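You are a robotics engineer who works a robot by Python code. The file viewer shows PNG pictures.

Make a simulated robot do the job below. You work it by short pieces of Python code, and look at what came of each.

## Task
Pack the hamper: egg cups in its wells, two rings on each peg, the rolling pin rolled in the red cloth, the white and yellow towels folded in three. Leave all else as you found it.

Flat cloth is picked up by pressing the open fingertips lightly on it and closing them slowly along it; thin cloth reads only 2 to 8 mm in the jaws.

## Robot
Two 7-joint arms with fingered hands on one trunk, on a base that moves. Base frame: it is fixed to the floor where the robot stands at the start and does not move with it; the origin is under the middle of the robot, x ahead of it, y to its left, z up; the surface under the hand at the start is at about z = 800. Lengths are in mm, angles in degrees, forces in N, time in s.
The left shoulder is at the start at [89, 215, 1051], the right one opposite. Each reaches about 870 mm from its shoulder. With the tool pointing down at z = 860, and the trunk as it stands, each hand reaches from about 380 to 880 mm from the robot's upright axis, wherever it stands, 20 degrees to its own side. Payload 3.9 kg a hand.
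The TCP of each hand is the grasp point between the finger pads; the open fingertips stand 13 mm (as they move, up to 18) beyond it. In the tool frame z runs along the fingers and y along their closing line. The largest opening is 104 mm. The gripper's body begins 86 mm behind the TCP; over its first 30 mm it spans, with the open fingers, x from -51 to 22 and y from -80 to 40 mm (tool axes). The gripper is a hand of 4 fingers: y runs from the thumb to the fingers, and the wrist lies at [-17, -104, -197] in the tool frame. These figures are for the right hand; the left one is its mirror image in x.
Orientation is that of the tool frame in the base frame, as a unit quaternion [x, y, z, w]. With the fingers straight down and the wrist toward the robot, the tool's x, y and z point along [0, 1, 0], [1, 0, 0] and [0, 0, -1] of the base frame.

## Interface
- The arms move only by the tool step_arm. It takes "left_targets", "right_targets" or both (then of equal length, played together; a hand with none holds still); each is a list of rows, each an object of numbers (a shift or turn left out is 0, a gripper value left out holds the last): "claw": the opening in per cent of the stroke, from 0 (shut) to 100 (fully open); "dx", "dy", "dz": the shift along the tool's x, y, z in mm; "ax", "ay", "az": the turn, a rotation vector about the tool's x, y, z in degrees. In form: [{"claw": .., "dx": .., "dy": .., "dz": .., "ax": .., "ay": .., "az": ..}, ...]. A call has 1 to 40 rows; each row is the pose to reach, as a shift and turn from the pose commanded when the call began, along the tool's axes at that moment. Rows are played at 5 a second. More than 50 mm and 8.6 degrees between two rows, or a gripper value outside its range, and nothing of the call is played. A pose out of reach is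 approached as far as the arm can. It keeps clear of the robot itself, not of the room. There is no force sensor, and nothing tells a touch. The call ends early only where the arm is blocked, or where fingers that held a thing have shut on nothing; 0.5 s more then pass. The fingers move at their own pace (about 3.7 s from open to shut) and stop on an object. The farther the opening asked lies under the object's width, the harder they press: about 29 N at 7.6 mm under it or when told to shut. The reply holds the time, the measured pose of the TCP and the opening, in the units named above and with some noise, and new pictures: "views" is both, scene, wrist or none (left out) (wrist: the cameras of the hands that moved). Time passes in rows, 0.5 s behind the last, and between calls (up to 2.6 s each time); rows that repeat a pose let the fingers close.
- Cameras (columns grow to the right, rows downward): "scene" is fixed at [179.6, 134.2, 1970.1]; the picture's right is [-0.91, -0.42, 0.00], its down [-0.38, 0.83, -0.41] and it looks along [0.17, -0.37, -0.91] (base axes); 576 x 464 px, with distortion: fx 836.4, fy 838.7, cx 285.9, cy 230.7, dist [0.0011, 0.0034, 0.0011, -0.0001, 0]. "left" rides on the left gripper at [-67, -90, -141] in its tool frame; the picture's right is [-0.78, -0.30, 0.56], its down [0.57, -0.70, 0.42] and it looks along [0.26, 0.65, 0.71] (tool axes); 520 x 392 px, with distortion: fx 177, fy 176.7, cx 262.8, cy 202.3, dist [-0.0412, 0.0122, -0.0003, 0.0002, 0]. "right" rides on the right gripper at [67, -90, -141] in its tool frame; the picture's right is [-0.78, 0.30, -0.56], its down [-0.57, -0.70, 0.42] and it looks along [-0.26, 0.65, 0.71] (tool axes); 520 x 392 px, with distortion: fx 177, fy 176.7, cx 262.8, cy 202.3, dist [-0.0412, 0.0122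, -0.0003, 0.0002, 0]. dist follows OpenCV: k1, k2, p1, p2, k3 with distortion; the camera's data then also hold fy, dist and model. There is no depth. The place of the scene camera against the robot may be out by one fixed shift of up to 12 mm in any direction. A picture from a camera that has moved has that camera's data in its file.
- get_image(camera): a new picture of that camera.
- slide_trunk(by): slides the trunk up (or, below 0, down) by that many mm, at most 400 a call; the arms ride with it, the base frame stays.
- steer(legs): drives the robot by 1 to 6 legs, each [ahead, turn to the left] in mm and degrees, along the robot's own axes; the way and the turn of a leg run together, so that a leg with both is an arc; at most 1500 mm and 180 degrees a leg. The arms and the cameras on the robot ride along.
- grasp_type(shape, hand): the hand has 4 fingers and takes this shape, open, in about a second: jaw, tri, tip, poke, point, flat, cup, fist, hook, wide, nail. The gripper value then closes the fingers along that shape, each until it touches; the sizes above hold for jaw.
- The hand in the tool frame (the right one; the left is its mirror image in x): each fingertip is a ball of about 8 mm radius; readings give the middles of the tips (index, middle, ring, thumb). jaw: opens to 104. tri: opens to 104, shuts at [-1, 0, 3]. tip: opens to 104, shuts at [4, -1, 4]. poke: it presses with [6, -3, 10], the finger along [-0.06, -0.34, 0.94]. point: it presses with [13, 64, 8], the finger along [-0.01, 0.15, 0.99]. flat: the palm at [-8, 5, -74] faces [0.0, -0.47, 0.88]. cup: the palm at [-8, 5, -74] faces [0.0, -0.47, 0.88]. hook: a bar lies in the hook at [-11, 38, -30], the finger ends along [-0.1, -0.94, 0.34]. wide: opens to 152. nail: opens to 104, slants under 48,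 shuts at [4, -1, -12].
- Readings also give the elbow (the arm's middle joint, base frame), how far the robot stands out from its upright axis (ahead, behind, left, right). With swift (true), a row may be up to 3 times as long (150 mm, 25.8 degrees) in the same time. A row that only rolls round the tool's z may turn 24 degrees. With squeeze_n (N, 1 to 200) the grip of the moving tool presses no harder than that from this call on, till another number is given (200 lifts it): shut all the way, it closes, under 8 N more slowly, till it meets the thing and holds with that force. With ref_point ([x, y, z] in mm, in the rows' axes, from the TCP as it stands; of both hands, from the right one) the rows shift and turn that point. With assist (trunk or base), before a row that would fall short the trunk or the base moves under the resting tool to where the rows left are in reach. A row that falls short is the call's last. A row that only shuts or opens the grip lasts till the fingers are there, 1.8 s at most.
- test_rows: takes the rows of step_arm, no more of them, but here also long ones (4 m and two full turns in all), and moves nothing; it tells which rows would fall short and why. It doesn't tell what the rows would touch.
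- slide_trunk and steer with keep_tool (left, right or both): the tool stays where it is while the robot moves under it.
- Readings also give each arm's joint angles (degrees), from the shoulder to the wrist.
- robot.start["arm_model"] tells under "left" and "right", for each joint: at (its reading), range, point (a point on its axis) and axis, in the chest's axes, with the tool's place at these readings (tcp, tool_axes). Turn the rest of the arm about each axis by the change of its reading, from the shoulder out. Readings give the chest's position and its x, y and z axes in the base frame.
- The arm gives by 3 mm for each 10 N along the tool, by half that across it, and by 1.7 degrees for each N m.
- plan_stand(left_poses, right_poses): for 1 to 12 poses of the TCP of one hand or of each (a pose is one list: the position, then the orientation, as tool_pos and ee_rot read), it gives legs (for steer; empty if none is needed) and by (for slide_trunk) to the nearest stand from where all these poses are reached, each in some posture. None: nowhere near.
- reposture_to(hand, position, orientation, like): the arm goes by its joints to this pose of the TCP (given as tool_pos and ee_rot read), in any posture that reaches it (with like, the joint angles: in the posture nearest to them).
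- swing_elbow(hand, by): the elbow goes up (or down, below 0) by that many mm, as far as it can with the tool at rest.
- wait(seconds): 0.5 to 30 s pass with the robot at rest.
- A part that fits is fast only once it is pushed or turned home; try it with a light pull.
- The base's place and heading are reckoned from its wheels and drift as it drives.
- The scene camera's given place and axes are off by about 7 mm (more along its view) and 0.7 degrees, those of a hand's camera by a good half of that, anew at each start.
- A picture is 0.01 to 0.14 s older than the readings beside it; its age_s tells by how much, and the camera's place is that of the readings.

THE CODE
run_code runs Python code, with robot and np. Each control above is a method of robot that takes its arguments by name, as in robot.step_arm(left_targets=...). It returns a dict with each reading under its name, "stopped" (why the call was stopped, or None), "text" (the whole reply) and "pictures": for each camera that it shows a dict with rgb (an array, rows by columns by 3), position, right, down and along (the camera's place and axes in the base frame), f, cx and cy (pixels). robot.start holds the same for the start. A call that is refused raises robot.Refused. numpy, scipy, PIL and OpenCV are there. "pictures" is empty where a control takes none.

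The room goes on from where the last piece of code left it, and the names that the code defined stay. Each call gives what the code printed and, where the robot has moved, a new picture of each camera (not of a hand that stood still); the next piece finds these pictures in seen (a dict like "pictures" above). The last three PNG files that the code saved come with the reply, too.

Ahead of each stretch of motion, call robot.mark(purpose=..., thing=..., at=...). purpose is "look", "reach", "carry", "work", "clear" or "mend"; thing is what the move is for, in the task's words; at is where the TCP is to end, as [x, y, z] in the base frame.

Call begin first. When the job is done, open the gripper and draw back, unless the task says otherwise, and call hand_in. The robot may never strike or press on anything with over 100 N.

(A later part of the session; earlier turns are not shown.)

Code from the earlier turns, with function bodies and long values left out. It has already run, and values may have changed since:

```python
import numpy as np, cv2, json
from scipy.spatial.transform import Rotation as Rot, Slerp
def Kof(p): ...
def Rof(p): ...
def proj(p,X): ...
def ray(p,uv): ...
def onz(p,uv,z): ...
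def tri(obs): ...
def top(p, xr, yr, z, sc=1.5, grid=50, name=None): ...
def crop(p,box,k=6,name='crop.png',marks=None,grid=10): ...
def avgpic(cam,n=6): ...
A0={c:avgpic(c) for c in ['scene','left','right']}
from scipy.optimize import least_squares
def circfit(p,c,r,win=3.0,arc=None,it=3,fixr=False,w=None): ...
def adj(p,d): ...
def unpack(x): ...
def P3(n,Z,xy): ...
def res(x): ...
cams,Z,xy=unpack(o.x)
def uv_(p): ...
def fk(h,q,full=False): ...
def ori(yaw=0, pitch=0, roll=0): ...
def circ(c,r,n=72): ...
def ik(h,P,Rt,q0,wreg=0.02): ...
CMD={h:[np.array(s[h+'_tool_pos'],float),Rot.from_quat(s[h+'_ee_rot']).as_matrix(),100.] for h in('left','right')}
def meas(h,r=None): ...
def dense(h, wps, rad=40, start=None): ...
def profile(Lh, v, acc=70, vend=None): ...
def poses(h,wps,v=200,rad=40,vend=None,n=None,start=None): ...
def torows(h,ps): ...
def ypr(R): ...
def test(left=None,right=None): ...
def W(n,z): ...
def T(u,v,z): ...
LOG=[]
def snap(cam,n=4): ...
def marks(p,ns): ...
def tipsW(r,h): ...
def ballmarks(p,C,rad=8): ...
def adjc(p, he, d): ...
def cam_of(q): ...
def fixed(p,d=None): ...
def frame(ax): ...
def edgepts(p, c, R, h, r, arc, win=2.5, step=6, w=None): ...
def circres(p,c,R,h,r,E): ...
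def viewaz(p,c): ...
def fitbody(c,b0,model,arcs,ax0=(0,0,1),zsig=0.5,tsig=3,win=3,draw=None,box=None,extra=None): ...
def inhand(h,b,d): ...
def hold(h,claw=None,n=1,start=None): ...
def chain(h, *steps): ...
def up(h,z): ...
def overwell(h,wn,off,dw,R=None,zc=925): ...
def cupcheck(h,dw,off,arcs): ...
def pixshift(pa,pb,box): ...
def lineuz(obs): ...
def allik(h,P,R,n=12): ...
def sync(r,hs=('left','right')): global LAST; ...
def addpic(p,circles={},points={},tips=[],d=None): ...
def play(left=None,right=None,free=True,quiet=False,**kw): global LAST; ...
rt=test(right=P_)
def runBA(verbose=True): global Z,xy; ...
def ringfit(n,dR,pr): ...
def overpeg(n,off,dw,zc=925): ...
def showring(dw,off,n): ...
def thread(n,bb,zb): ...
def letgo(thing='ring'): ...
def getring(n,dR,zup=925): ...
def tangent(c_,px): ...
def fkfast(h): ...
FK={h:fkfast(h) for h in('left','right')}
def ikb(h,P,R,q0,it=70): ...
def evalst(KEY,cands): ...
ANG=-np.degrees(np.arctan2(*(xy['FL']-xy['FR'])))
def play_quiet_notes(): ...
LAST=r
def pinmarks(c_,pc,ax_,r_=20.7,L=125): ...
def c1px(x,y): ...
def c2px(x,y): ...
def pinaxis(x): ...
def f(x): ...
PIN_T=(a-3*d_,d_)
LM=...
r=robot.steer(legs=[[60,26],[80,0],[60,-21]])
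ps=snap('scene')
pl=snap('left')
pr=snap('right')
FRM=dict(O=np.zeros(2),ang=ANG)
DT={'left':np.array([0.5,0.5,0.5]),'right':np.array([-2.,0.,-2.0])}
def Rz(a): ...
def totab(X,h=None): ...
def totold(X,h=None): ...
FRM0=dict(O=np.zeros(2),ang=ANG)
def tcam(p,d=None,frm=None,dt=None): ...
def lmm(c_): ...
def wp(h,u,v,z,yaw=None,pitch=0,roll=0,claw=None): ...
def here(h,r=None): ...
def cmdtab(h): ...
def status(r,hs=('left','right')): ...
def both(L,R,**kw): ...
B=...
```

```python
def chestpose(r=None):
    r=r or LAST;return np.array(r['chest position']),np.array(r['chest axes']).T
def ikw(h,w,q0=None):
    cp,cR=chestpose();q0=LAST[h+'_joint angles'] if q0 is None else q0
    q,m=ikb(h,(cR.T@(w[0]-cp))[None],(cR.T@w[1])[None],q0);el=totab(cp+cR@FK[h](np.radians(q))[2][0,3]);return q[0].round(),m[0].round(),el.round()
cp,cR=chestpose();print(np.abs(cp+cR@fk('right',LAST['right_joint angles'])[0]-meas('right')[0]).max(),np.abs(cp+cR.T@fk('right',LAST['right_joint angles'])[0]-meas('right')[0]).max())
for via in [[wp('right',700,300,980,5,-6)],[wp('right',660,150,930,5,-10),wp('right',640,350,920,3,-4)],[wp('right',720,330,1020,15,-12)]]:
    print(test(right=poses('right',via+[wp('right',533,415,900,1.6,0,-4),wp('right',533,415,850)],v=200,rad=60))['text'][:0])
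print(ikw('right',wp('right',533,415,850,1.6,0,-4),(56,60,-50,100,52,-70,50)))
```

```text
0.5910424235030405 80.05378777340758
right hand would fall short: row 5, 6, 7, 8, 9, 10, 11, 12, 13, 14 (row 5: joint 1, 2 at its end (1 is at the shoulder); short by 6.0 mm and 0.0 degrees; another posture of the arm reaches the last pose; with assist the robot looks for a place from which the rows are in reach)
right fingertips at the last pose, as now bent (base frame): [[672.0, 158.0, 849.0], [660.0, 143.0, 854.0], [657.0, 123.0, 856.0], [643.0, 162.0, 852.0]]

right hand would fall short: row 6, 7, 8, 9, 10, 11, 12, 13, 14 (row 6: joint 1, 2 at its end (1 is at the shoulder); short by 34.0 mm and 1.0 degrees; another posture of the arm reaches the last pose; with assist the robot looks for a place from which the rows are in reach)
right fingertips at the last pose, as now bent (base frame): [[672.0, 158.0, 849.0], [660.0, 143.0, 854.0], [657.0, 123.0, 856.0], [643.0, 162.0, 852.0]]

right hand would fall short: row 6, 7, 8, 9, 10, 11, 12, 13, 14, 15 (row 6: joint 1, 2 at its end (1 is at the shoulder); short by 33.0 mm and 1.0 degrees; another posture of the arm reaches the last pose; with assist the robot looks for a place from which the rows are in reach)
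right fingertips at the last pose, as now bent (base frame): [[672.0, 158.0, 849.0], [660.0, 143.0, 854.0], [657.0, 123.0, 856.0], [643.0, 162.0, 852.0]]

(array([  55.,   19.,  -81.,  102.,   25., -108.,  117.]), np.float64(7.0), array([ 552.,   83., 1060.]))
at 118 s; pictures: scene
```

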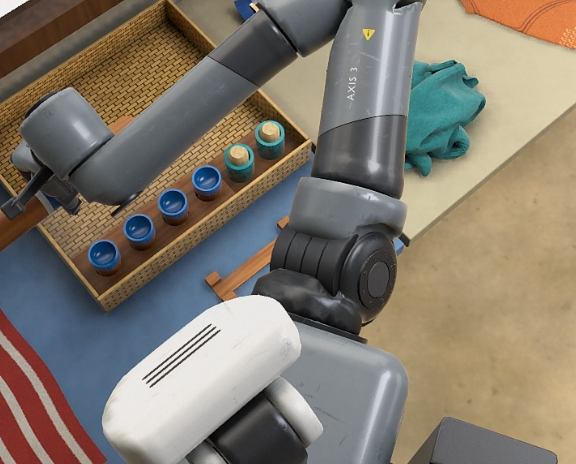

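```python
w=wp('right',545,400,930,1.6,-10,-3);q,m,el=ikw('right',w,(56,60,-50,100,52,-70,50));print(q,m,el)
def jointpath(h,q1,n=8,pin=False):
    q0=np.array(LAST[h+'_joint angles']);cp,cR=chestpose()
    for t in np.linspace(0,1,n+1):
        P,R,pts,_=fk(h,q0+t*(q1-q0),True);Pw=cp+cR@P;Rw=cR@R
        print(totab(Pw).round(),ypr(Rz(FRM['ang']).T@Rw).round(),'elbow',totab(cp+cR@pts[3]).round(),*( [totab(Pw+Rw@(PIN_T[0]+k*PIN_T[1])).round() for k in(-125,125)] if pin else []))
jointpath('right',q,pin=True)
print(ikw('left',wp('left',470,690,930,-60)))
```

```text
[ 84.  35. -90. 115.  62. -92. 127.] 23.0 [ 610.   76. 1222.]
[ 653.  109. 1019.] [  6. -12.   0.] elbow [ 478. -236. 1320.] [ 671.  -17. 1022.] [ 657.  231. 1052.]
[ 686.   93. 1020.] [ -5. -13.   7.] elbow [ 472. -258. 1277.] [ 676.  -33. 1006.] [ 718.  206. 1067.]
[ 701.  104. 1005.] [-12. -19.  14.] elbow [ 482. -260. 1227.] [671. -16. 978.] [ 753.  205. 1062.]
[700. 147. 984.] [-14. -25.  18.] elbow [ 506. -239. 1180.] [659.  32. 950.] [ 763.  238. 1045.]
[680. 212. 966.] [-12. -31.  20.] elbow [ 541. -197. 1146.] [638.  98. 931.] [ 748.  302. 1025.]
[643. 284. 955.] [ -9. -33.  18.] elbow [ 576. -137. 1133.] [608. 165. 923.] [ 706.  380. 1008.]
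[597. 344. 946.] [ -5. -31.  12.] elbow [ 604.  -67. 1143.] [577. 221. 924.] [647. 451. 992.]
[557. 384. 936.] [ -2. -24.   5.] elbow [ 616.    8. 1174.] [554. 257. 928.] [589. 500. 974.]
[543. 402. 927.] [  2. -10.  -3.] elbow [ 609.   78. 1220.] [552. 276. 937.] [555. 525. 954.]
(array([ 36.,  65., -29.,  87., 107., -84., -71.]), np.float64(31.0), array([ 108.,  648., 1133.]))
at 118 s; pictures: none, as the robot has not moved
```

```python
def reposture(h,w,q):
    r=robot.reposture_to(hand=h,position=w[0].tolist(),orientation=Rot.from_matrix(w[1]).as_quat().tolist(),like=[float(x) for x in q]);sync(r,[h]);CMD[h][0]=0.5*(CMD[h][0]+w[0]) if np.linalg.norm(CMD[h][0]-w[0])<2 else CMD[h][0]
    if Rot.from_matrix(CMD[h][1]@w[1].T).magnitude()<0.012: CMD[h][1]=w[1].copy()
    return r
robot.mark(purpose='carry',thing='rolling pin',at=wp('right',535,415,808)[0].tolist())
w=wp('right',540,408,940,1.6,-10,-3);r=reposture('right',w,q)
B=both([wp('left',500,720,1080,-40),wp('left',470,700,930,-60,claw=62)],[wp('right',535,415,845,1.6,-8,-4)],v=220,rad=60,vend=80)
rt=test(**B)
if 'every row' in rt['text']:
    r=play(**B);pl=snap('left');pr=snap('right');p,R=here('right')
    for c_,nm,box in[(tcam(pl),'c1.png',(200,40,520,330)),(tcam(pr),'c2.png',(40,20,400,392))]:
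        crop(c_,box,4,nm,marks=lmm(c_)+pinmarks(c_,p+R@PIN_T[0],R@PIN_T[1],L=122))
```

```text
Traceback (most recent call last):
  File "code59", line 7, in <module>
    w=wp('right',540,408,940,1.6,-10,-3);r=reposture('right',w,q)
                                           ~~~~~~~~~^^^^^^^^^^^^^
  File "code59", line 3, in reposture
    r=robot.reposture_to(hand=h,position=w[0].tolist(),orientation=Rot.from_matrix(w[1]).as_quat().tolist(),like=[float(x) for x in q]);sync(r,[h]);CMD[h][0]=0.5*(CMD[h][0]+w[0]) if np.linalg.norm(CMD[h][0]-w[0])<2 else CMD[h][0]
Refused: it found no way there; nothing moved
at 118 s; pictures: scene
```

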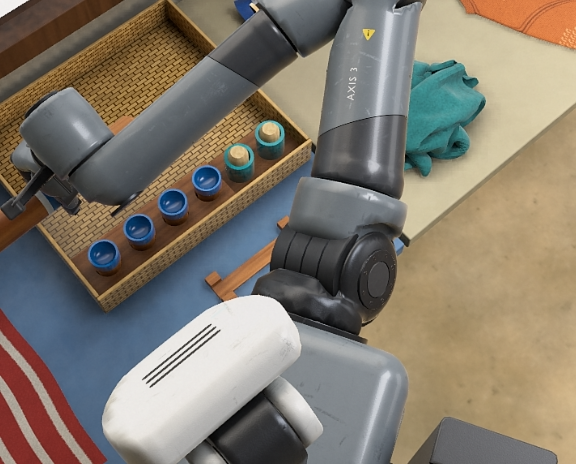

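```python
def tq(left=None,right=None):
    pl_={h:list(x) for h,x in(('left',left),('right',right)) if x}
    n=max(len(x) for x in pl_.values())
    for h in pl_:
        pl_[h]+=[pl_[h][-1]]*(n-len(pl_[h]))
        if n>40: pl_[h]=[pl_[h][int(round(i))] for i in np.linspace(0,n-1,40)]
    t=robot.test_rows(**{h+'_targets':torows(h,x) for h,x in pl_.items()})['text']
    return ' | '.join(l for l in t.split('\n') if 'fingertips' not in l)
end=[wp('right',540,408,920,1.6,-10,-3),wp('right',535,415,845,1.6,-8,-4)]
for via in [(720,100,950,5,0),(760,120,960,20,0),(700,120,930,30,0),(700,150,930,45,0),(780,200,950,10,10),(680,120,920,5,15),(700,200,930,40,15),(650,110,930,30,-12),(800,150,980,0,-12),(700,60,960,20,0)]:
    print(via,tq(right=poses('right',[wp('right',*via)]+end,v=200,rad=60))[:170])
# self-motion of the arm with the tool at rest
q=np.radians(np.array(LAST['right_joint angles']));P0_,R0_=fk('right',np.degrees(q));sg=None
for k in range(61):
    p_,R_,pts,ax=FK['right'](q[None]);J=np.r_[np.cross(ax[0],p_[0]-pts[0]).T,200*ax[0].T];n=np.linalg.svd(J)[2][-1]
    dz=(FK['right']((q+0.001*n)[None])[2][0,3,2]-pts[0,3,2])
    n=n*(-np.sign(dz)) if sg is None else n*np.sign(n@sg);sg=n
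    if k%6==0: print(np.degrees(q).round(),pts[0,3].round())
    e=np.r_[P0_-p_[0],200*Rot.from_matrix(R0_@R_[0].T).as_rotvec()];q=q+0.05*n+np.linalg.pinv(J)@e
```

```text
(720, 100, 950, 5, 0) right hand would fall short: row 8, 9, 10, 11, 12, 13, 14, 15, 16 (row 8: joint 1, 2 at its end (1 is at the shoulder); short by 30.0 mm and 1.0 degrees; another posture 
(760, 120, 960, 20, 0) right hand would fall short: row 8, 9, 10, 11, 12, 13, 14, 15, 16 (row 8: joint 1, 2 at its end (1 is at the shoulder); short by 12.0 mm and 1.0 degrees; another posture 
(700, 120, 930, 30, 0) right hand would fall short: row 8, 9, 10, 11, 12, 13, 14, 15, 16 (row 8: joint 1, 2 at its end (1 is at the shoulder); short by 5.0 mm and 0.0 degrees; another posture o
(700, 150, 930, 45, 0) right hand would fall short: row 10, 11, 12, 13, 14, 15, 16, 17 (row 10: joint 1, 2 at its end (1 is at the shoulder); short by 30.0 mm and 4.0 degrees; another posture o
(780, 200, 950, 10, 10) right hand would fall short: row 7, 8, 9, 10, 11, 12, 13, 14, 15, 16, 17 (row 7: joint 1, 2 at its end (1 is at the shoulder); short by 23.0 mm and 2.0 degrees; another p
(680, 120, 920, 5, 15) right hand would fall short: row 3, 7, 8, 9, 10, 11, 12, 13, 14, 15, 16 (row 3: joint 1, 4 at its end (1 is at the shoulder); short by 25.0 mm and 7.0 degrees; another po
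(700, 200, 930, 40, 15) right hand would fall short: row 9, 10, 11, 12, 13, 14, 15, 16 (row 9: joint 1, 2 at its end (1 is at the shoulder); short by 34.0 mm and 6.0 degrees; another posture of 
(650, 110, 930, 30, -12) right hand would fall short: row 8, 9, 10, 11, 12, 13, 14, 15 (row 8: joint 1, 2 at its end (1 is at the shoulder); short by 28.0 mm and 2.0 degrees; another posture of t
(800, 150, 980, 0, -12) right hand would fall short: row 8, 9, 10, 11, 12, 13, 14, 15, 16, 17, 18 (row 8: joint 1, 2 at its end (1 is at the shoulder); short by 10.0 mm and 0.0 degrees; another 
(700, 60, 960, 20, 0) right hand would fall short: row 9, 10, 11, 12, 13, 14, 15, 16 (row 9: joint 1, 2 at its end (1 is at the shoulder); short by 34.0 mm and 2.0 degrees; another posture of 
[-33. 112.  29. 144.  72. -67.  88.] [ 103. -490.  107.]
[-45. 112.  41. 143.  71. -67.  88.] [ 102. -490.  105.]
[-58. 112.  52. 143.  71. -68.  88.] [ 102. -491.  103.]
[-70. 112.  64. 142.  70. -68.  88.] [ 102. -491.  102.]
[-83. 112.  76. 142.  68. -68.  88.] [ 102. -491.  101.]
[-95. 112.  88. 142.  67. -68.  88.] [ 102. -491.  100.]
[-108.  112.   99.  142.   66.  -69.   88.] [ 102. -491.   99.]
[-120.  112.  111.  142.   65.  -69.   87.] [ 102. -492.   98.]
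[-133.  112.  123.  142.   64.  -69.   87.] [ 102. -492.   97.]
[-145.  112.  135.  143.   63.  -70.   87.] [ 102. -493.   95.]
[-158.  113.  146.  144.   62.  -70.   87.] [ 102. -494.   92.]
at 118 s; pictures: scene
```

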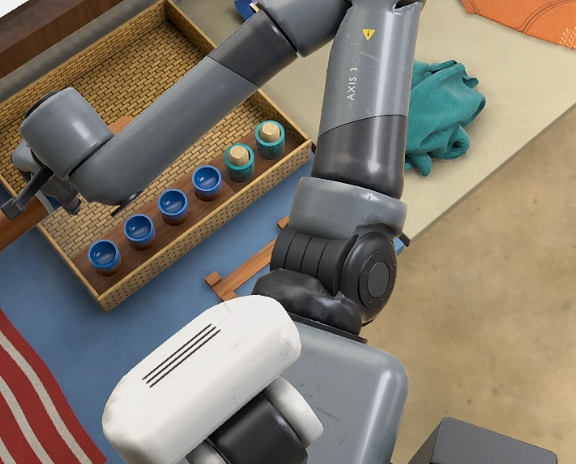

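```python
done=False
for tg,q0 in [((570,360,990,5,-12),(90,45,-90,120,65,-85,115)),((600,310,1000,5,-12),(85,55,-85,120,65,-80,105)),((630,250,1005,5,-12),(75,70,-75,125,68,-75,100)),((660,190,1010,6,-12),(60,85,-62,130,70,-70,92))]:
    w=wp('right',*tg);cp,cR=chestpose();q,e,a=ik('right',cR.T@(w[0]-cp),cR.T@w[1],q0,wreg=0.05);print(tg,q.round(),round(e,1))
    try:
        r=reposture('right',w,q);done=True;break
    except robot.Refused as ex: print('refused',ex)
```

```text
(570, 360, 990, 5, -12) [ 90.  51. -88. 126.  69. -87. 121.] 0.0
refused it found no way there; nothing moved
(600, 310, 1000, 5, -12) [ 85.  62. -85. 132.  67. -87. 115.] 0.0
refused it found no way there; nothing moved
(630, 250, 1005, 5, -12) [ 76.  75. -77. 138.  65. -86. 107.] 0.0
refused it found no way there; nothing moved
(660, 190, 1010, 6, -12) [ 61.  87. -63. 140.  64. -83.  95.] 0.0
refused it found no way there; nothing moved
at 118 s; pictures: scene
```

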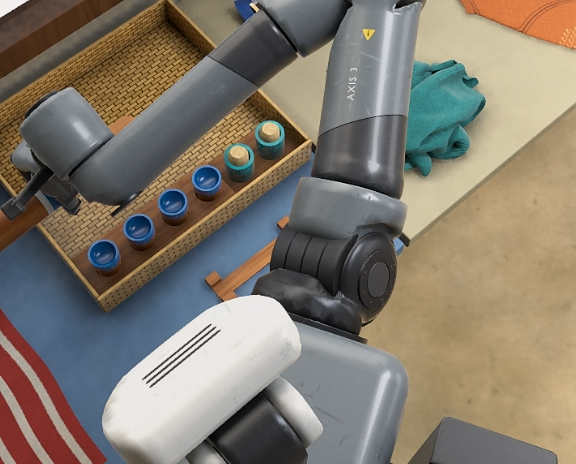

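```python
P_=poses('right',[wp('right',700,160,1000,6,-12)],v=150);print(tq(right=P_))
r=play(right=P_)
for tg,q0 in [((545,400,960,1.6,-10,-3),(84,40,-88,118,62,-90,125)),((600,310,1000,5,-12),(85,55,-85,120,65,-80,105)),((660,230,1000,6,-12),(60,75,-62,130,70,-70,92))]:
    w=wp('right',*tg);cp,cR=chestpose();q,e,a=ik('right',cR.T@(w[0]-cp),cR.T@w[1],q0,wreg=0.05);print(tg,q.round(),round(e,1))
    try:
        r=reposture('right',w,q);break
    except robot.Refused as ex: print('refused',ex)
```

```text
every row is in reach
NOTE ["right joints allow a turn about the tool's z of: [40.0, -100.0]"]
right t 119.2 uvz [700.1 159.1 999.8] ypr [  6.  -12.1  -0.1] err [ 0.1 -0.9 -0.2] rot 0.1 open 17.9 q [-41, 137, 32, 130, 80, -50, 94] elbow [510, -142, 1387]
(545, 400, 960, 1.6, -10, -3) [ 87.  37. -87. 117.  66. -94. 126.] 0.0
refused it found no way there; nothing moved
(600, 310, 1000, 5, -12) [ 85.  62. -85. 132.  67. -87. 115.] 0.0
refused it found no way there; nothing moved
(660, 230, 1000, 6, -12) [ 64.  77. -66. 135.  62. -86.  98.] 0.0
refused it found no way there; nothing moved
at 119 s; pictures: scene, right
```

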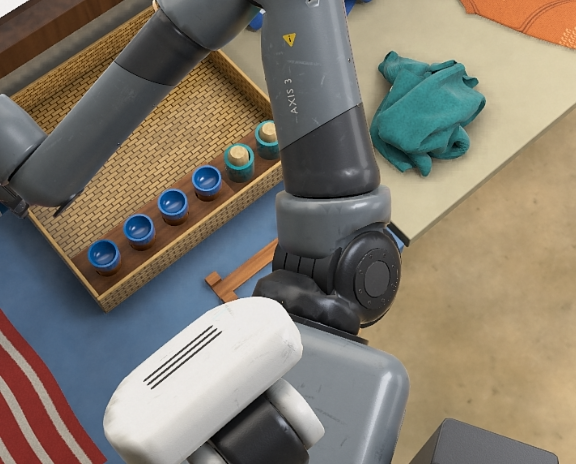

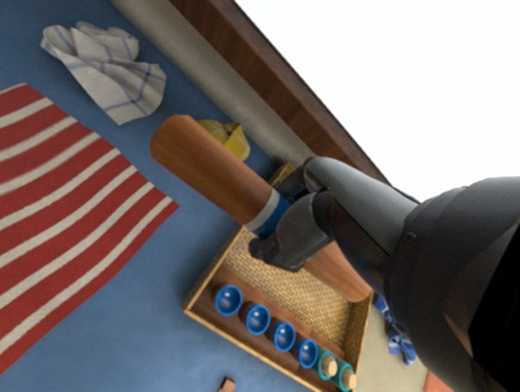

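```python
def selfmotion(h,q0,sign=-1,N=80,every=6):
    q=np.radians(np.array(q0,float));P0_,R0_=fk(h,np.degrees(q));sg=None;cp,cR=chestpose()
    for k in range(N):
        p_,R_,pts,ax=FK[h](q[None]);J=np.r_[np.cross(ax[0],p_[0]-pts[0]).T,200*ax[0].T];n=np.linalg.svd(J)[2][-1]
        dz=(FK[h]((q+0.001*n)[None])[2][0,3,2]-pts[0,3,2])
        n=n*(sign*np.sign(dz)) if sg is None else n*np.sign(n@sg);sg=n
        if k%every==0: print(np.degrees(q).round(),totab(cp+cR@pts[0,3]).round())
        e=np.r_[P0_-p_[0],200*Rot.from_matrix(R0_@R_[0].T).as_rotvec()];q=q+0.05*n+np.linalg.pinv(J)@e
selfmotion('right',LAST['right_joint angles'])
print();selfmotion('right',LAST['right_joint angles'],1,50)
```

```text
[-41. 137.  32. 130.  80. -50.  94.] [ 511. -142. 1387.]
[-52. 132.  43. 129.  77. -56.  93.] [ 518. -159. 1363.]
[-63. 129.  55. 128.  74. -60.  91.] [ 523. -169. 1343.]
[-74. 127.  67. 128.  71. -63.  90.] [ 526. -177. 1326.]
[-86. 127.  79. 128.  69. -66.  89.] [ 528. -182. 1311.]
[-98. 127.  90. 127.  67. -69.  88.] [ 530. -187. 1297.]
[-110.  127.  102.  127.   64.  -72.   87.] [ 531. -190. 1281.]
[-122.  129.  114.  128.   62.  -75.   86.] [ 531. -193. 1264.]
[-133.  131.  126.  128.   59.  -78.   84.] [ 530. -195. 1242.]
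[-144.  135.  137.  128.   55.  -83.   81.] [ 528. -195. 1214.]
[-153.  142.  147.  128.   50.  -89.   78.] [ 523. -191. 1176.]
[-159.  151.  155.  128.   44.  -95.   72.] [ 513. -178. 1132.]
[-163.  162.  161.  127.   37. -102.   66.] [ 499. -155. 1087.]
[-165.  172.  165.  126.   29. -107.   58.] [ 482. -124. 1048.]

[-41. 137.  32. 130.  80. -50.  94.] [ 511. -142. 1387.]
[-33. 144.  23. 130.  84. -43.  95.] [ 498. -116. 1415.]
[-27. 154.  15. 131.  89. -34.  96.] [ 480.  -78. 1444.]
[-24. 165.  10. 131.  96. -24.  95.] [ 458.  -33. 1464.]
[-22. 174.   8. 131. 106. -17.  91.] [ 437.   10. 1473.]
[-22. 181.   7. 130. 119. -12.  83.] [ 423.   40. 1474.]
[-22. 185.   7. 129. 132. -11.  73.] [ 414.   59. 1472.]
[-22. 188.   8. 127. 145. -11.  62.] [ 408.   74. 1469.]
[-22. 191.   8. 125. 158. -11.  51.] [ 403.   86. 1466.]
at 119 s; pictures: none, as the robot has not moved
```

```python
end=[wp('right',540,408,920,1.6,-10,-3),wp('right',535,415,845,1.6,-8,-4)]
for via in [[(650,60,940,20,0)],[(640,60,930,40,0)],[(640,30,950,30,0)],[(620,60,930,45,-10)],[(660,0,950,30,0)],[(620,100,920,60,0)],[(600,130,900,60,-10)],[(600,160,900,75,-10)],[(680,0,980,20,15)],[(650,60,960,30,20)],[(640,80,1020,20,10)],[(660,60,1050,20,0)]]:
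    print(via,tq(right=poses('right',[wp('right',*x) for x in via]+end,v=200,rad=30))[:130])
try:
    t=robot.test_rows(right_targets=torows('right',poses('right',end,v=200)));print(t['text'])
except Exception as ex: print(ex)
```

```text
[(650, 60, 940, 20, 0)] right hand would fall short: row 4, 5, 6, 7, 9, 10, 11, 12, 13, 14, 15, 16, 17 (row 4: joint 1, 4 at its end (1 is at the shoulder
[(640, 60, 930, 40, 0)] right hand would fall short: row 7, 8, 11, 12, 13, 14, 15, 16, 17, 18 (row 7: joint 1, 4 at its end (1 is at the shoulder); short 
[(640, 30, 950, 30, 0)] right hand would fall short: row 4, 5, 6, 7, 8, 9, 10, 11, 12, 13, 14, 15, 16, 17, 18 (row 4: joint 1, 4 at its end (1 is at the s
[(620, 60, 930, 45, -10)] right hand would fall short: row 6, 7, 8, 11, 12, 13, 14, 15, 16, 17, 18 (row 6: joint 1, 4 at its end (1 is at the shoulder); sho
[(660, 0, 950, 30, 0)] right hand would fall short: row 8, 9, 10, 11, 12, 13, 14, 15, 16, 17, 18, 19 (row 8: joint 2, 4 at its end (1 is at the shoulder)
[(620, 100, 920, 60, 0)] right hand would fall short: row 12, 13, 14, 15, 16, 17, 18, 19 (row 12: joint 1, 2 at its end (1 is at the shoulder); short by 5.
[(600, 130, 900, 60, -10)] right hand would fall short: row 12, 13, 14, 15, 16, 17, 18, 19 (row 12: joint 1, 2 at its end (1 is at the shoulder); short by 32
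[(600, 160, 900, 75, -10)] right hand would fall short: row 14, 15, 16, 17, 18, 19, 20, 21, 22, 23 (row 14: joint 1, 2 at its end (1 is at the shoulder); sho
[(680, 0, 980, 20, 15)] right hand would fall short: row 4, 5, 6, 7, 8, 9, 10, 11, 12, 13, 14, 15, 16, 17, 18, 19 (row 4: joint 1, 4 at its end (1 is at t
[(650, 60, 960, 30, 20)] right hand would fall short: row 4, 5, 6, 7, 8, 9, 10, 11, 12, 13, 14, 15, 16, 17, 18, 19 (row 4: joint 1, 4 at its end (1 is at t
[(640, 80, 1020, 20, 10)] right hand would fall short: row 3, 4, 5, 6, 7, 8, 9, 10, 11, 12, 13, 14, 15, 16, 17 (row 3: joint 1, 4 at its end (1 is at the sh
[(660, 60, 1050, 20, 0)] right hand would fall short: row 4, 5, 6, 7, 8, 10, 11, 12, 13, 14, 15, 16, 17 (row 4: joint 1, 4 at its end (1 is at the shoulder
right hand would fall short: row 4, 5, 6, 7, 8, 9, 10, 11, 12 (row 4: joint 1, 2 at its end (1 is at the shoulder); short by 10.0 mm and 0.0 degrees; another posture of the arm reaches the last pose; with assist the robot looks for a place from which the rows are in reach)
right fingertips at the last pose, as now bent (base frame): [[673.0, 158.0, 844.0], [662.0, 142.0, 848.0], [660.0, 123.0, 849.0], [645.0, 161.0, 849.0]]
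at 119 s; pictures: scene
```

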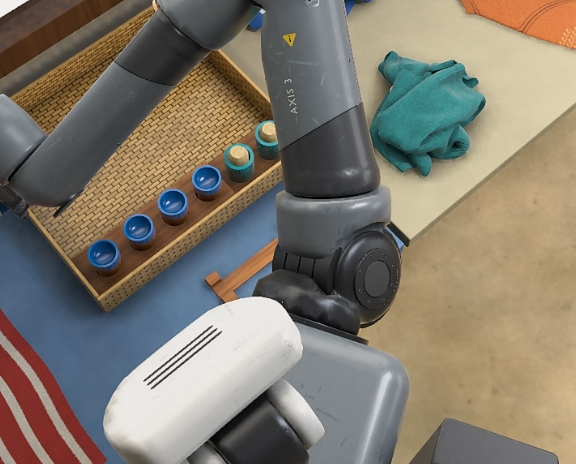

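```python
for via in [[(790,30,1000,35,0)],[(760,0,980,35,0)],[(740,20,960,45,0)],[(730,40,950,50,-10)],[(760,-40,980,35,0)],[(790,60,960,35,0)],[(720,-20,980,35,-10)]]:
    print(via,tq(right=poses('right',[wp('right',*x) for x in via]+end,v=200,rad=20))[:130])
w=wp('right',560,380,990,3,-10,-3)
try:
    r=robot.reposture_to(hand='right',position=w[0].tolist(),orientation=Rot.from_matrix(w[1]).as_quat().tolist());sync(r,['right'])
except robot.Refused as ex: print('refused',ex)
```

```text
[(790, 30, 1000, 35, 0)] every row is in reach
[(760, 0, 980, 35, 0)] every row is in reach
[(740, 20, 960, 45, 0)] every row is in reach
[(730, 40, 950, 50, -10)] right hand would fall short: row 13, 14, 15, 16, 17, 18, 19, 20 (row 13: joint 1, 2 at its end (1 is at the shoulder); short by 25
[(760, -40, 980, 35, 0)] every row is in reach
[(790, 60, 960, 35, 0)] right hand would fall short: row 11, 12, 13, 14, 15, 16, 17, 18, 19 (row 11: joint 1, 2 at its end (1 is at the shoulder); short b
[(720, -20, 980, 35, -10)] right hand would fall short: row 14, 15, 16, 17, 18, 19, 20, 21 (row 14: joint 1, 2 at its end (1 is at the shoulder); short by 33
refused it found no way there; nothing moved
at 119 s; pictures: scene
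```

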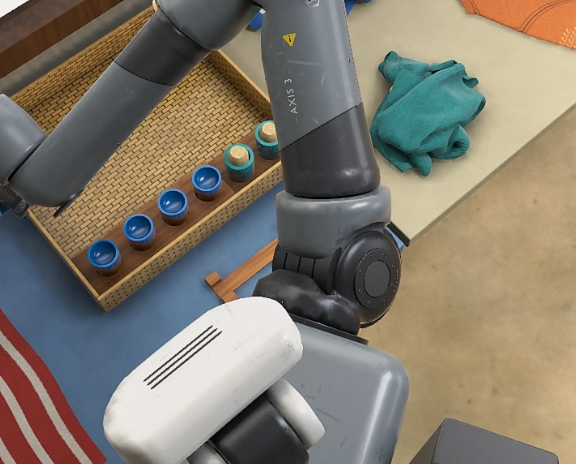

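```python
robot.mark(purpose='mend',thing='rolling pin',at=wp('right',755,5,978)[0].tolist())
P_=poses('right',[wp('right',755,5,978,40,0)],v=200);assert 'every row' in tq(right=P_)
r=play(right=P_)
robot.mark(purpose='carry',thing='rolling pin',at=wp('right',535,415,808)[0].tolist())
B=both([wp('left',500,720,1080,-40),wp('left',470,700,930,-60,claw=62)],[wp('right',540,408,925,1.6,-10,-3),wp('right',535,415,845,1.6,-8,-4)],v=200,rad=50,vend=80)
t=tq(**B);print(t)
if 'every row' in t:
    r=play(**B);pl=snap('left');pr=snap('right');p,R=here('right')
    for c_,nm,box in[(tcam(pl),'c1.png',(200,40,520,330)),(tcam(pr),'c2.png',(40,20,400,392))]:
        crop(c_,box,4,nm,marks=lmm(c_)+pinmarks(c_,p+R@PIN_T[0],R@PIN_T[1],L=122))
```

```text
NOTE ["right joints allow a turn about the tool's z of: [150.0, -190.0]"]
right t 121.2 uvz [755.    4.  978.2] ypr [39.7  0.4  0. ] err [-0.  -1.   0.2] rot 0.5 open 17.6 q [-43, 88, 30, 127, 73, -44, 21] elbow [414, -296, 1224]
every row is in reach
NOTE ["left joints allow a turn about the tool's z of: [120.0, -210.0]", "right joints allow a turn about the tool's z of: [60.0, -270.0]"]
left t 125.4 uvz [471.3 699.2 929.9] ypr [-60.1   0.4   0.2] err [ 1.3 -0.8 -0.1] rot 0.4 open 63.2 q [37, 63, -28, 84, 106, -85, -72] elbow [113, 647, 1130]
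right t 125.4 uvz [534.4 415.  845.1] ypr [ 1.5 -8.  -3.8] err [-0.6 -0.   0.1] rot 0.2 open 17.6 q [59, 23, -81, 103, 36, -102, 117] elbow [568, 77, 1082]
at 125 s; pictures: scene, right, left, c1.png, c2.png
```

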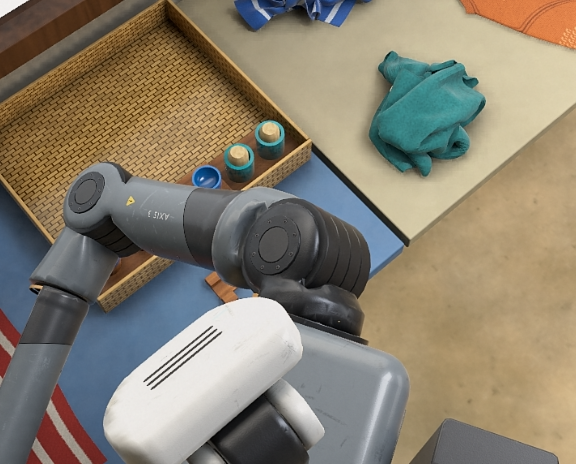

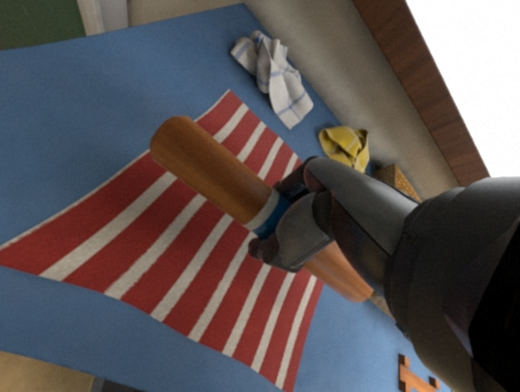

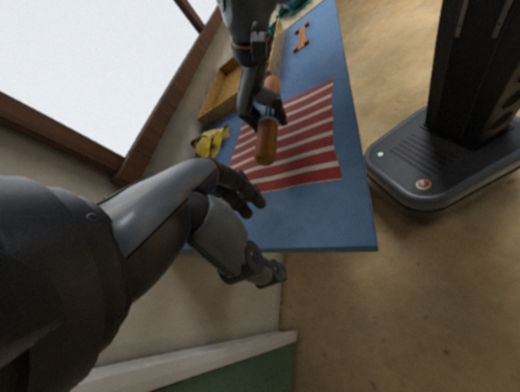

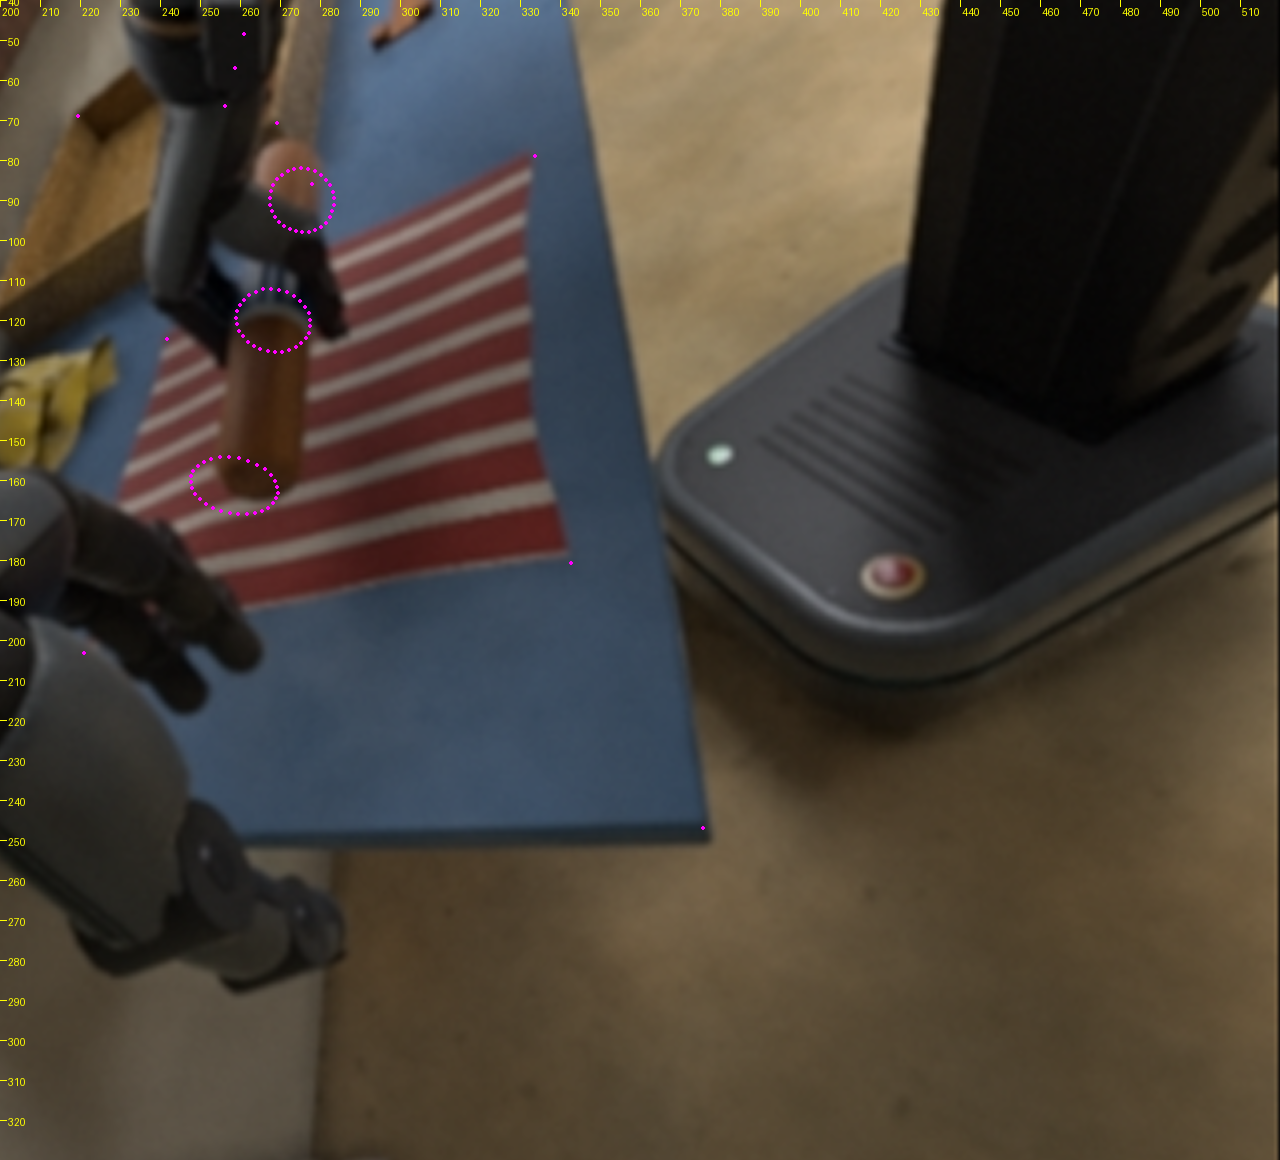

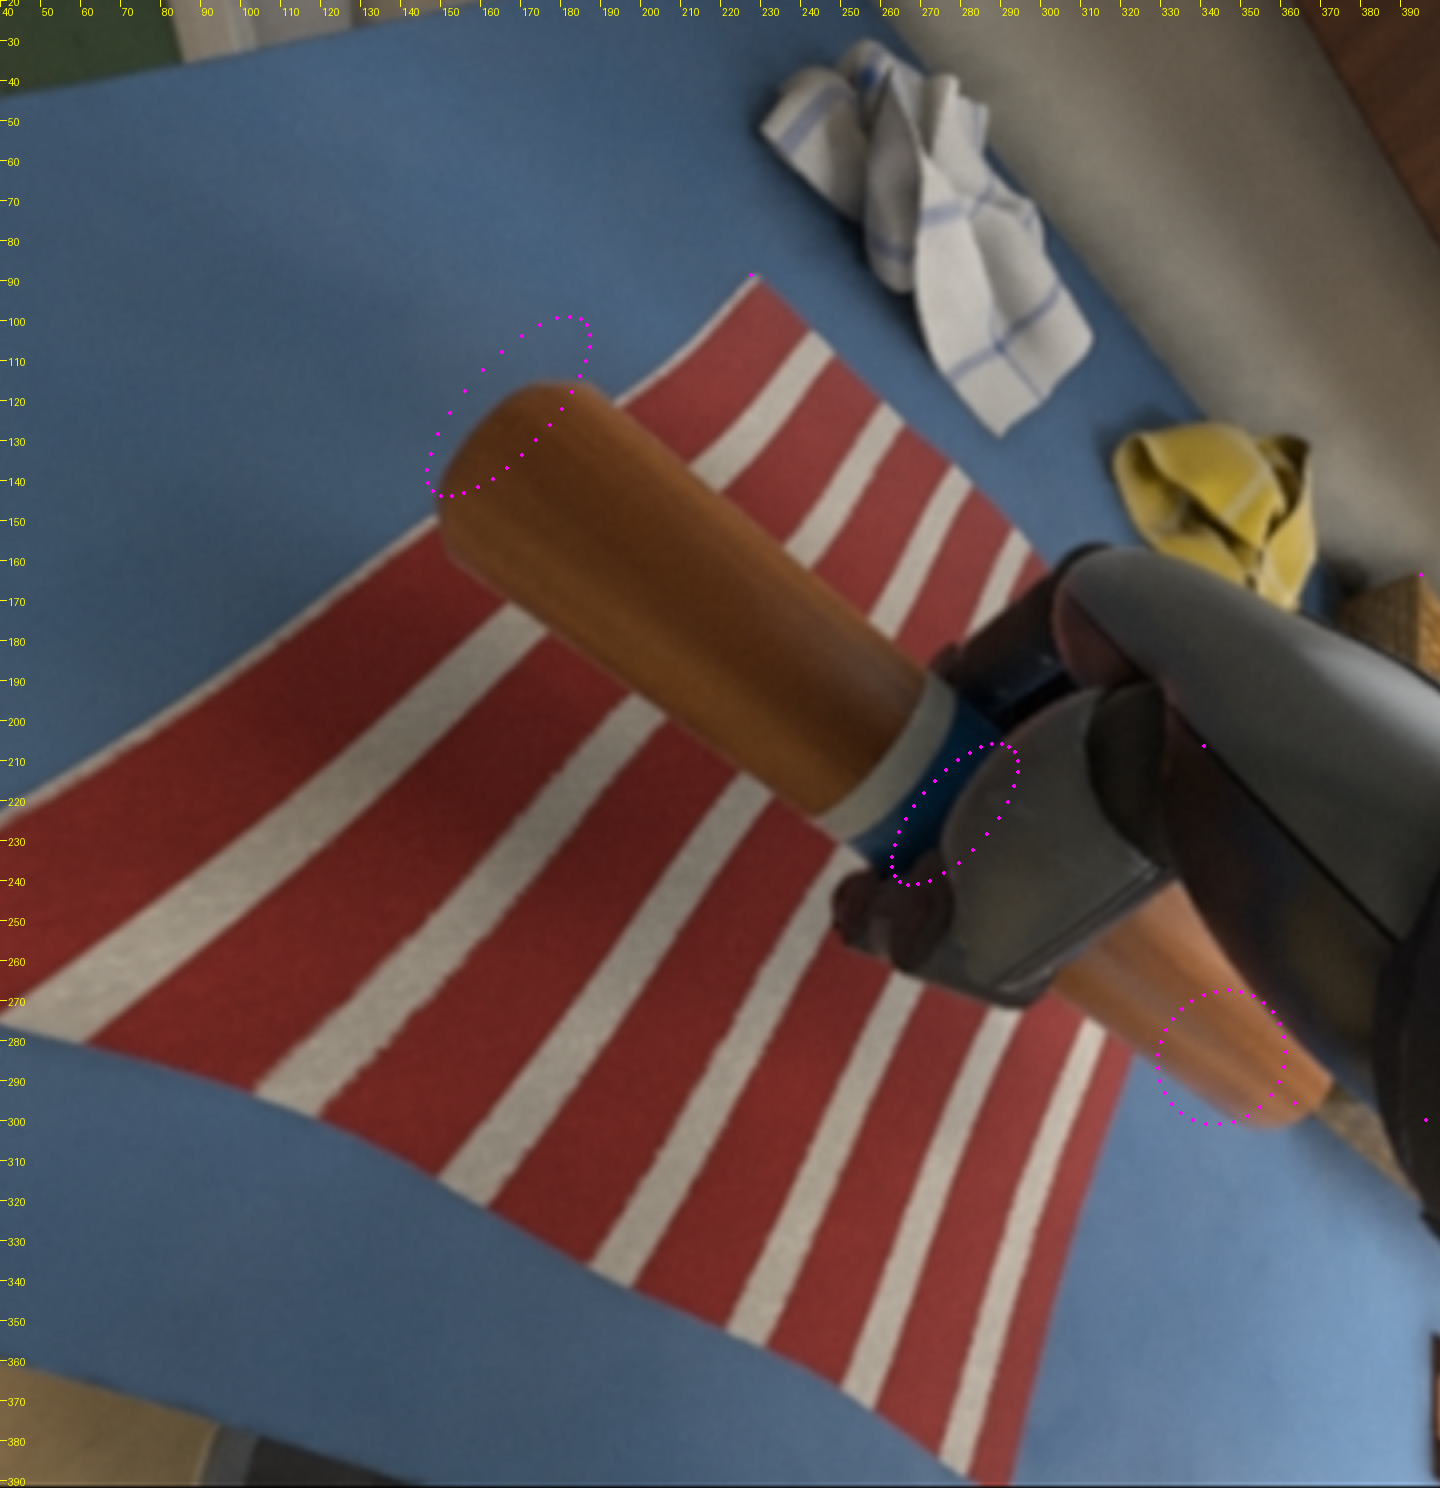

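```python
cl,cr=tcam(pl),tcam(pr)
a1=lambda x,y:(200+x/4,40+y/4);a2=lambda x,y:(40+x/4,20+y/4)
sil=[(cl,a1(226,380)),(cl,a1(222,450)),(cl,a1(308,380)),(cl,a1(302,465))]+[(cr,a2(*x)) for x in[(620,406),(900,650),(480,580),(800,805),(1200,935),(1310,1060),(1080,1005),(1220,1110)]]
p,R=here('right')
o=least_squares(f,[7,-20,0,-0.05]);print(o.x.round(3),np.round(o.fun,1));a,d_=pinaxis(o.x)
for k in(-6,):
    PIN_T=(a+k*d_,d_);print((p+R@PIN_T[0]).round(1),(R@d_).round(3))
    crop(cl,(220,50,330,190),7,'c1.png',marks=pinmarks(cl,p+R@PIN_T[0],R@d_,L=116));crop(cr,(120,80,400,330),4,'c2.png',marks=pinmarks(cr,p+R@PIN_T[0],R@d_,L=116))
top(cr,(370,760),(200,640),795.5,2.2,name='c3.png')
```

```text
[15.375 -6.741 -0.086 -0.197] [ 2.5 -4.  -0.4  2.3  0.4  3.   0.7 -0.7  2.6 -3.6 -1.2  0.2]
[551.  409.9 848.8] [-0.092  0.986  0.138]
at 125 s; pictures: c1.png, c2.png, c3.png
```

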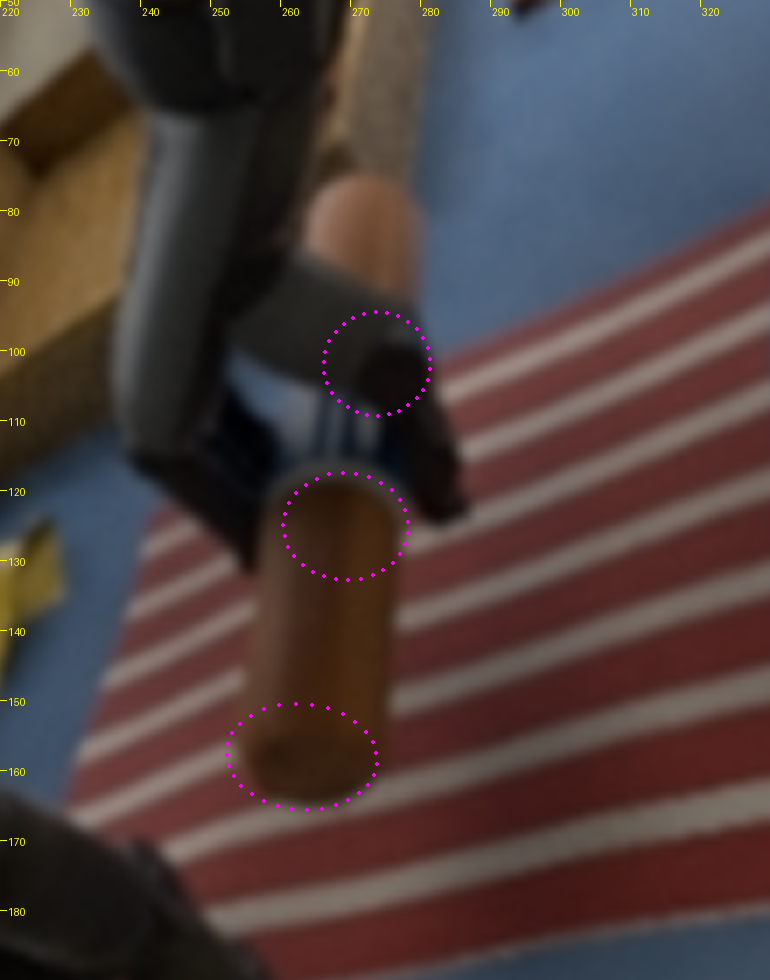

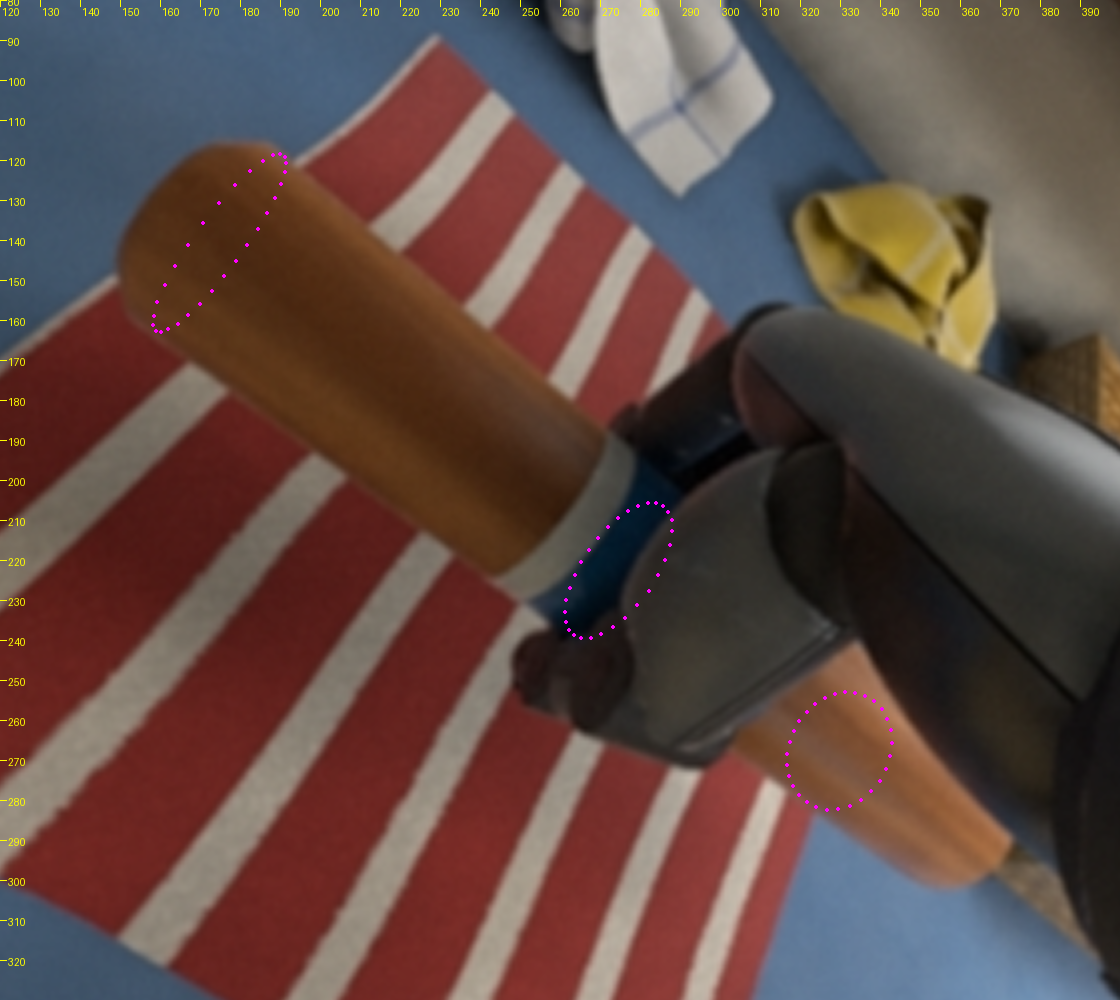

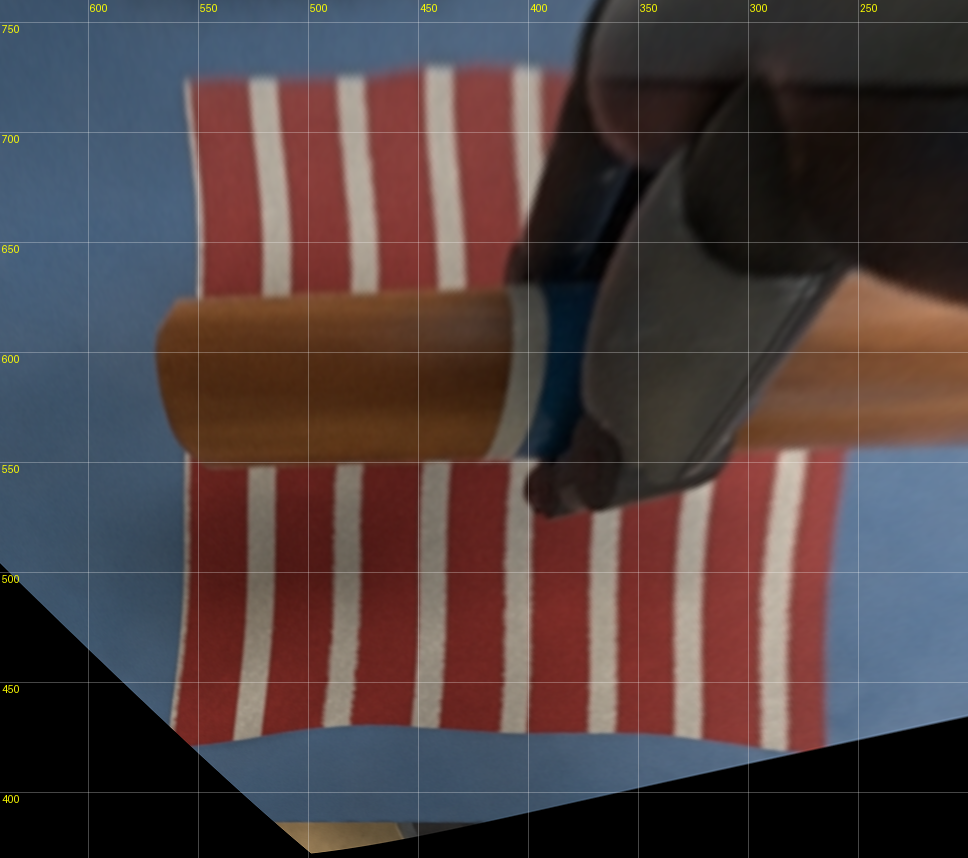

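```python
def fitdt(p_,pts,lines=[],sig=3.0):
    # pts: (table point, pixel); lines: (axis index, value, z, pixel)
    def f_(x):
        c_=tcam(p_,dt=x);o_=[(x-DT[p_['cam']])/sig]
        for X,px in pts: o_.append((proj(c_,X)[0]-px)/0.7)
        for k,val,z_,px in lines: o_.append([(onz(c_,px,z_)[0][k]-val)/1.2])
        return np.concatenate(o_)
    o_=least_squares(f_,DT[p_['cam']]);print(p_['cam'],'dt',o_.x.round(1),'res',np.round(o_.fun[3:],1));return o_.x
LM['TB']=np.array([964.,680,794.3])
dl=fitdt(pl,[(LM['TL'],(377.3,245.8)),(LM['red3'],(342.3,178.7)),(LM['red0'],(333.3,77.3))],[(1,680,794.3,(270,248)),(0,381.2,794.3,(343,42))])
dr=fitdt(pr,[(LM['red2'],(228.7,88)),(LM['BLt'],(395.7,163.3))],[(0,381.2,794.3,(45,362.3)),(0,381.2,794.3,(135,389.5)),(1,680,794.3,(45,43.5)),(1,680,794.3,(140,23.5))])
DT['left']=dl;DT['right']=dr;cl,cr=tcam(pl),tcam(pr);p,R=here('right')
E1,e1=tri([(cl,(263.3,158.5)),(cr,(169,136))]);E2,e2=tri([(cl,(271.5,83)),(cr,(357,285))]);print(E1.round(1),np.round(e1,1),E2.round(1),np.round(e2,1),np.linalg.norm(E1-E2))
d_=(E1-E2)/np.linalg.norm(E1-E2);PIN_T=(R.T@((E1+E2)/2-p),R.T@d_);print(PIN_T,d_,p)
crop(cl,(220,50,330,190),7,'c1.png',marks=pinmarks(cl,p+R@PIN_T[0],d_,L=117));crop(cr,(120,80,400,330),4,'c2.png',marks=pinmarks(cr,p+R@PIN_T[0],d_,L=117))
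```

```text
left dt [ 1.9  1.4 -3.1] res [-0.9 -0.1  1.2  0.4  0.8 -0.   0.1 -0.7]
right dt [-4.6 -1.5 -2. ] res [ 0.3 -0.2 -0.7 -0.7  0.7  0.3 -0.5  0.9]
[537.1 530.1 865.1] [0.6 0.6] [539.3 296.2 875.2] [2.5 2.5] 234.0517491161085
(array([ -3.73391516,   3.83426299, -25.69589802]), array([ 0.99939891,  0.02306782, -0.02587852])) [-0.00937473  0.99902222 -0.04320547] [530.74537794 414.98252297 845.06087084]
at 125 s; pictures: c1.png, c2.png
```

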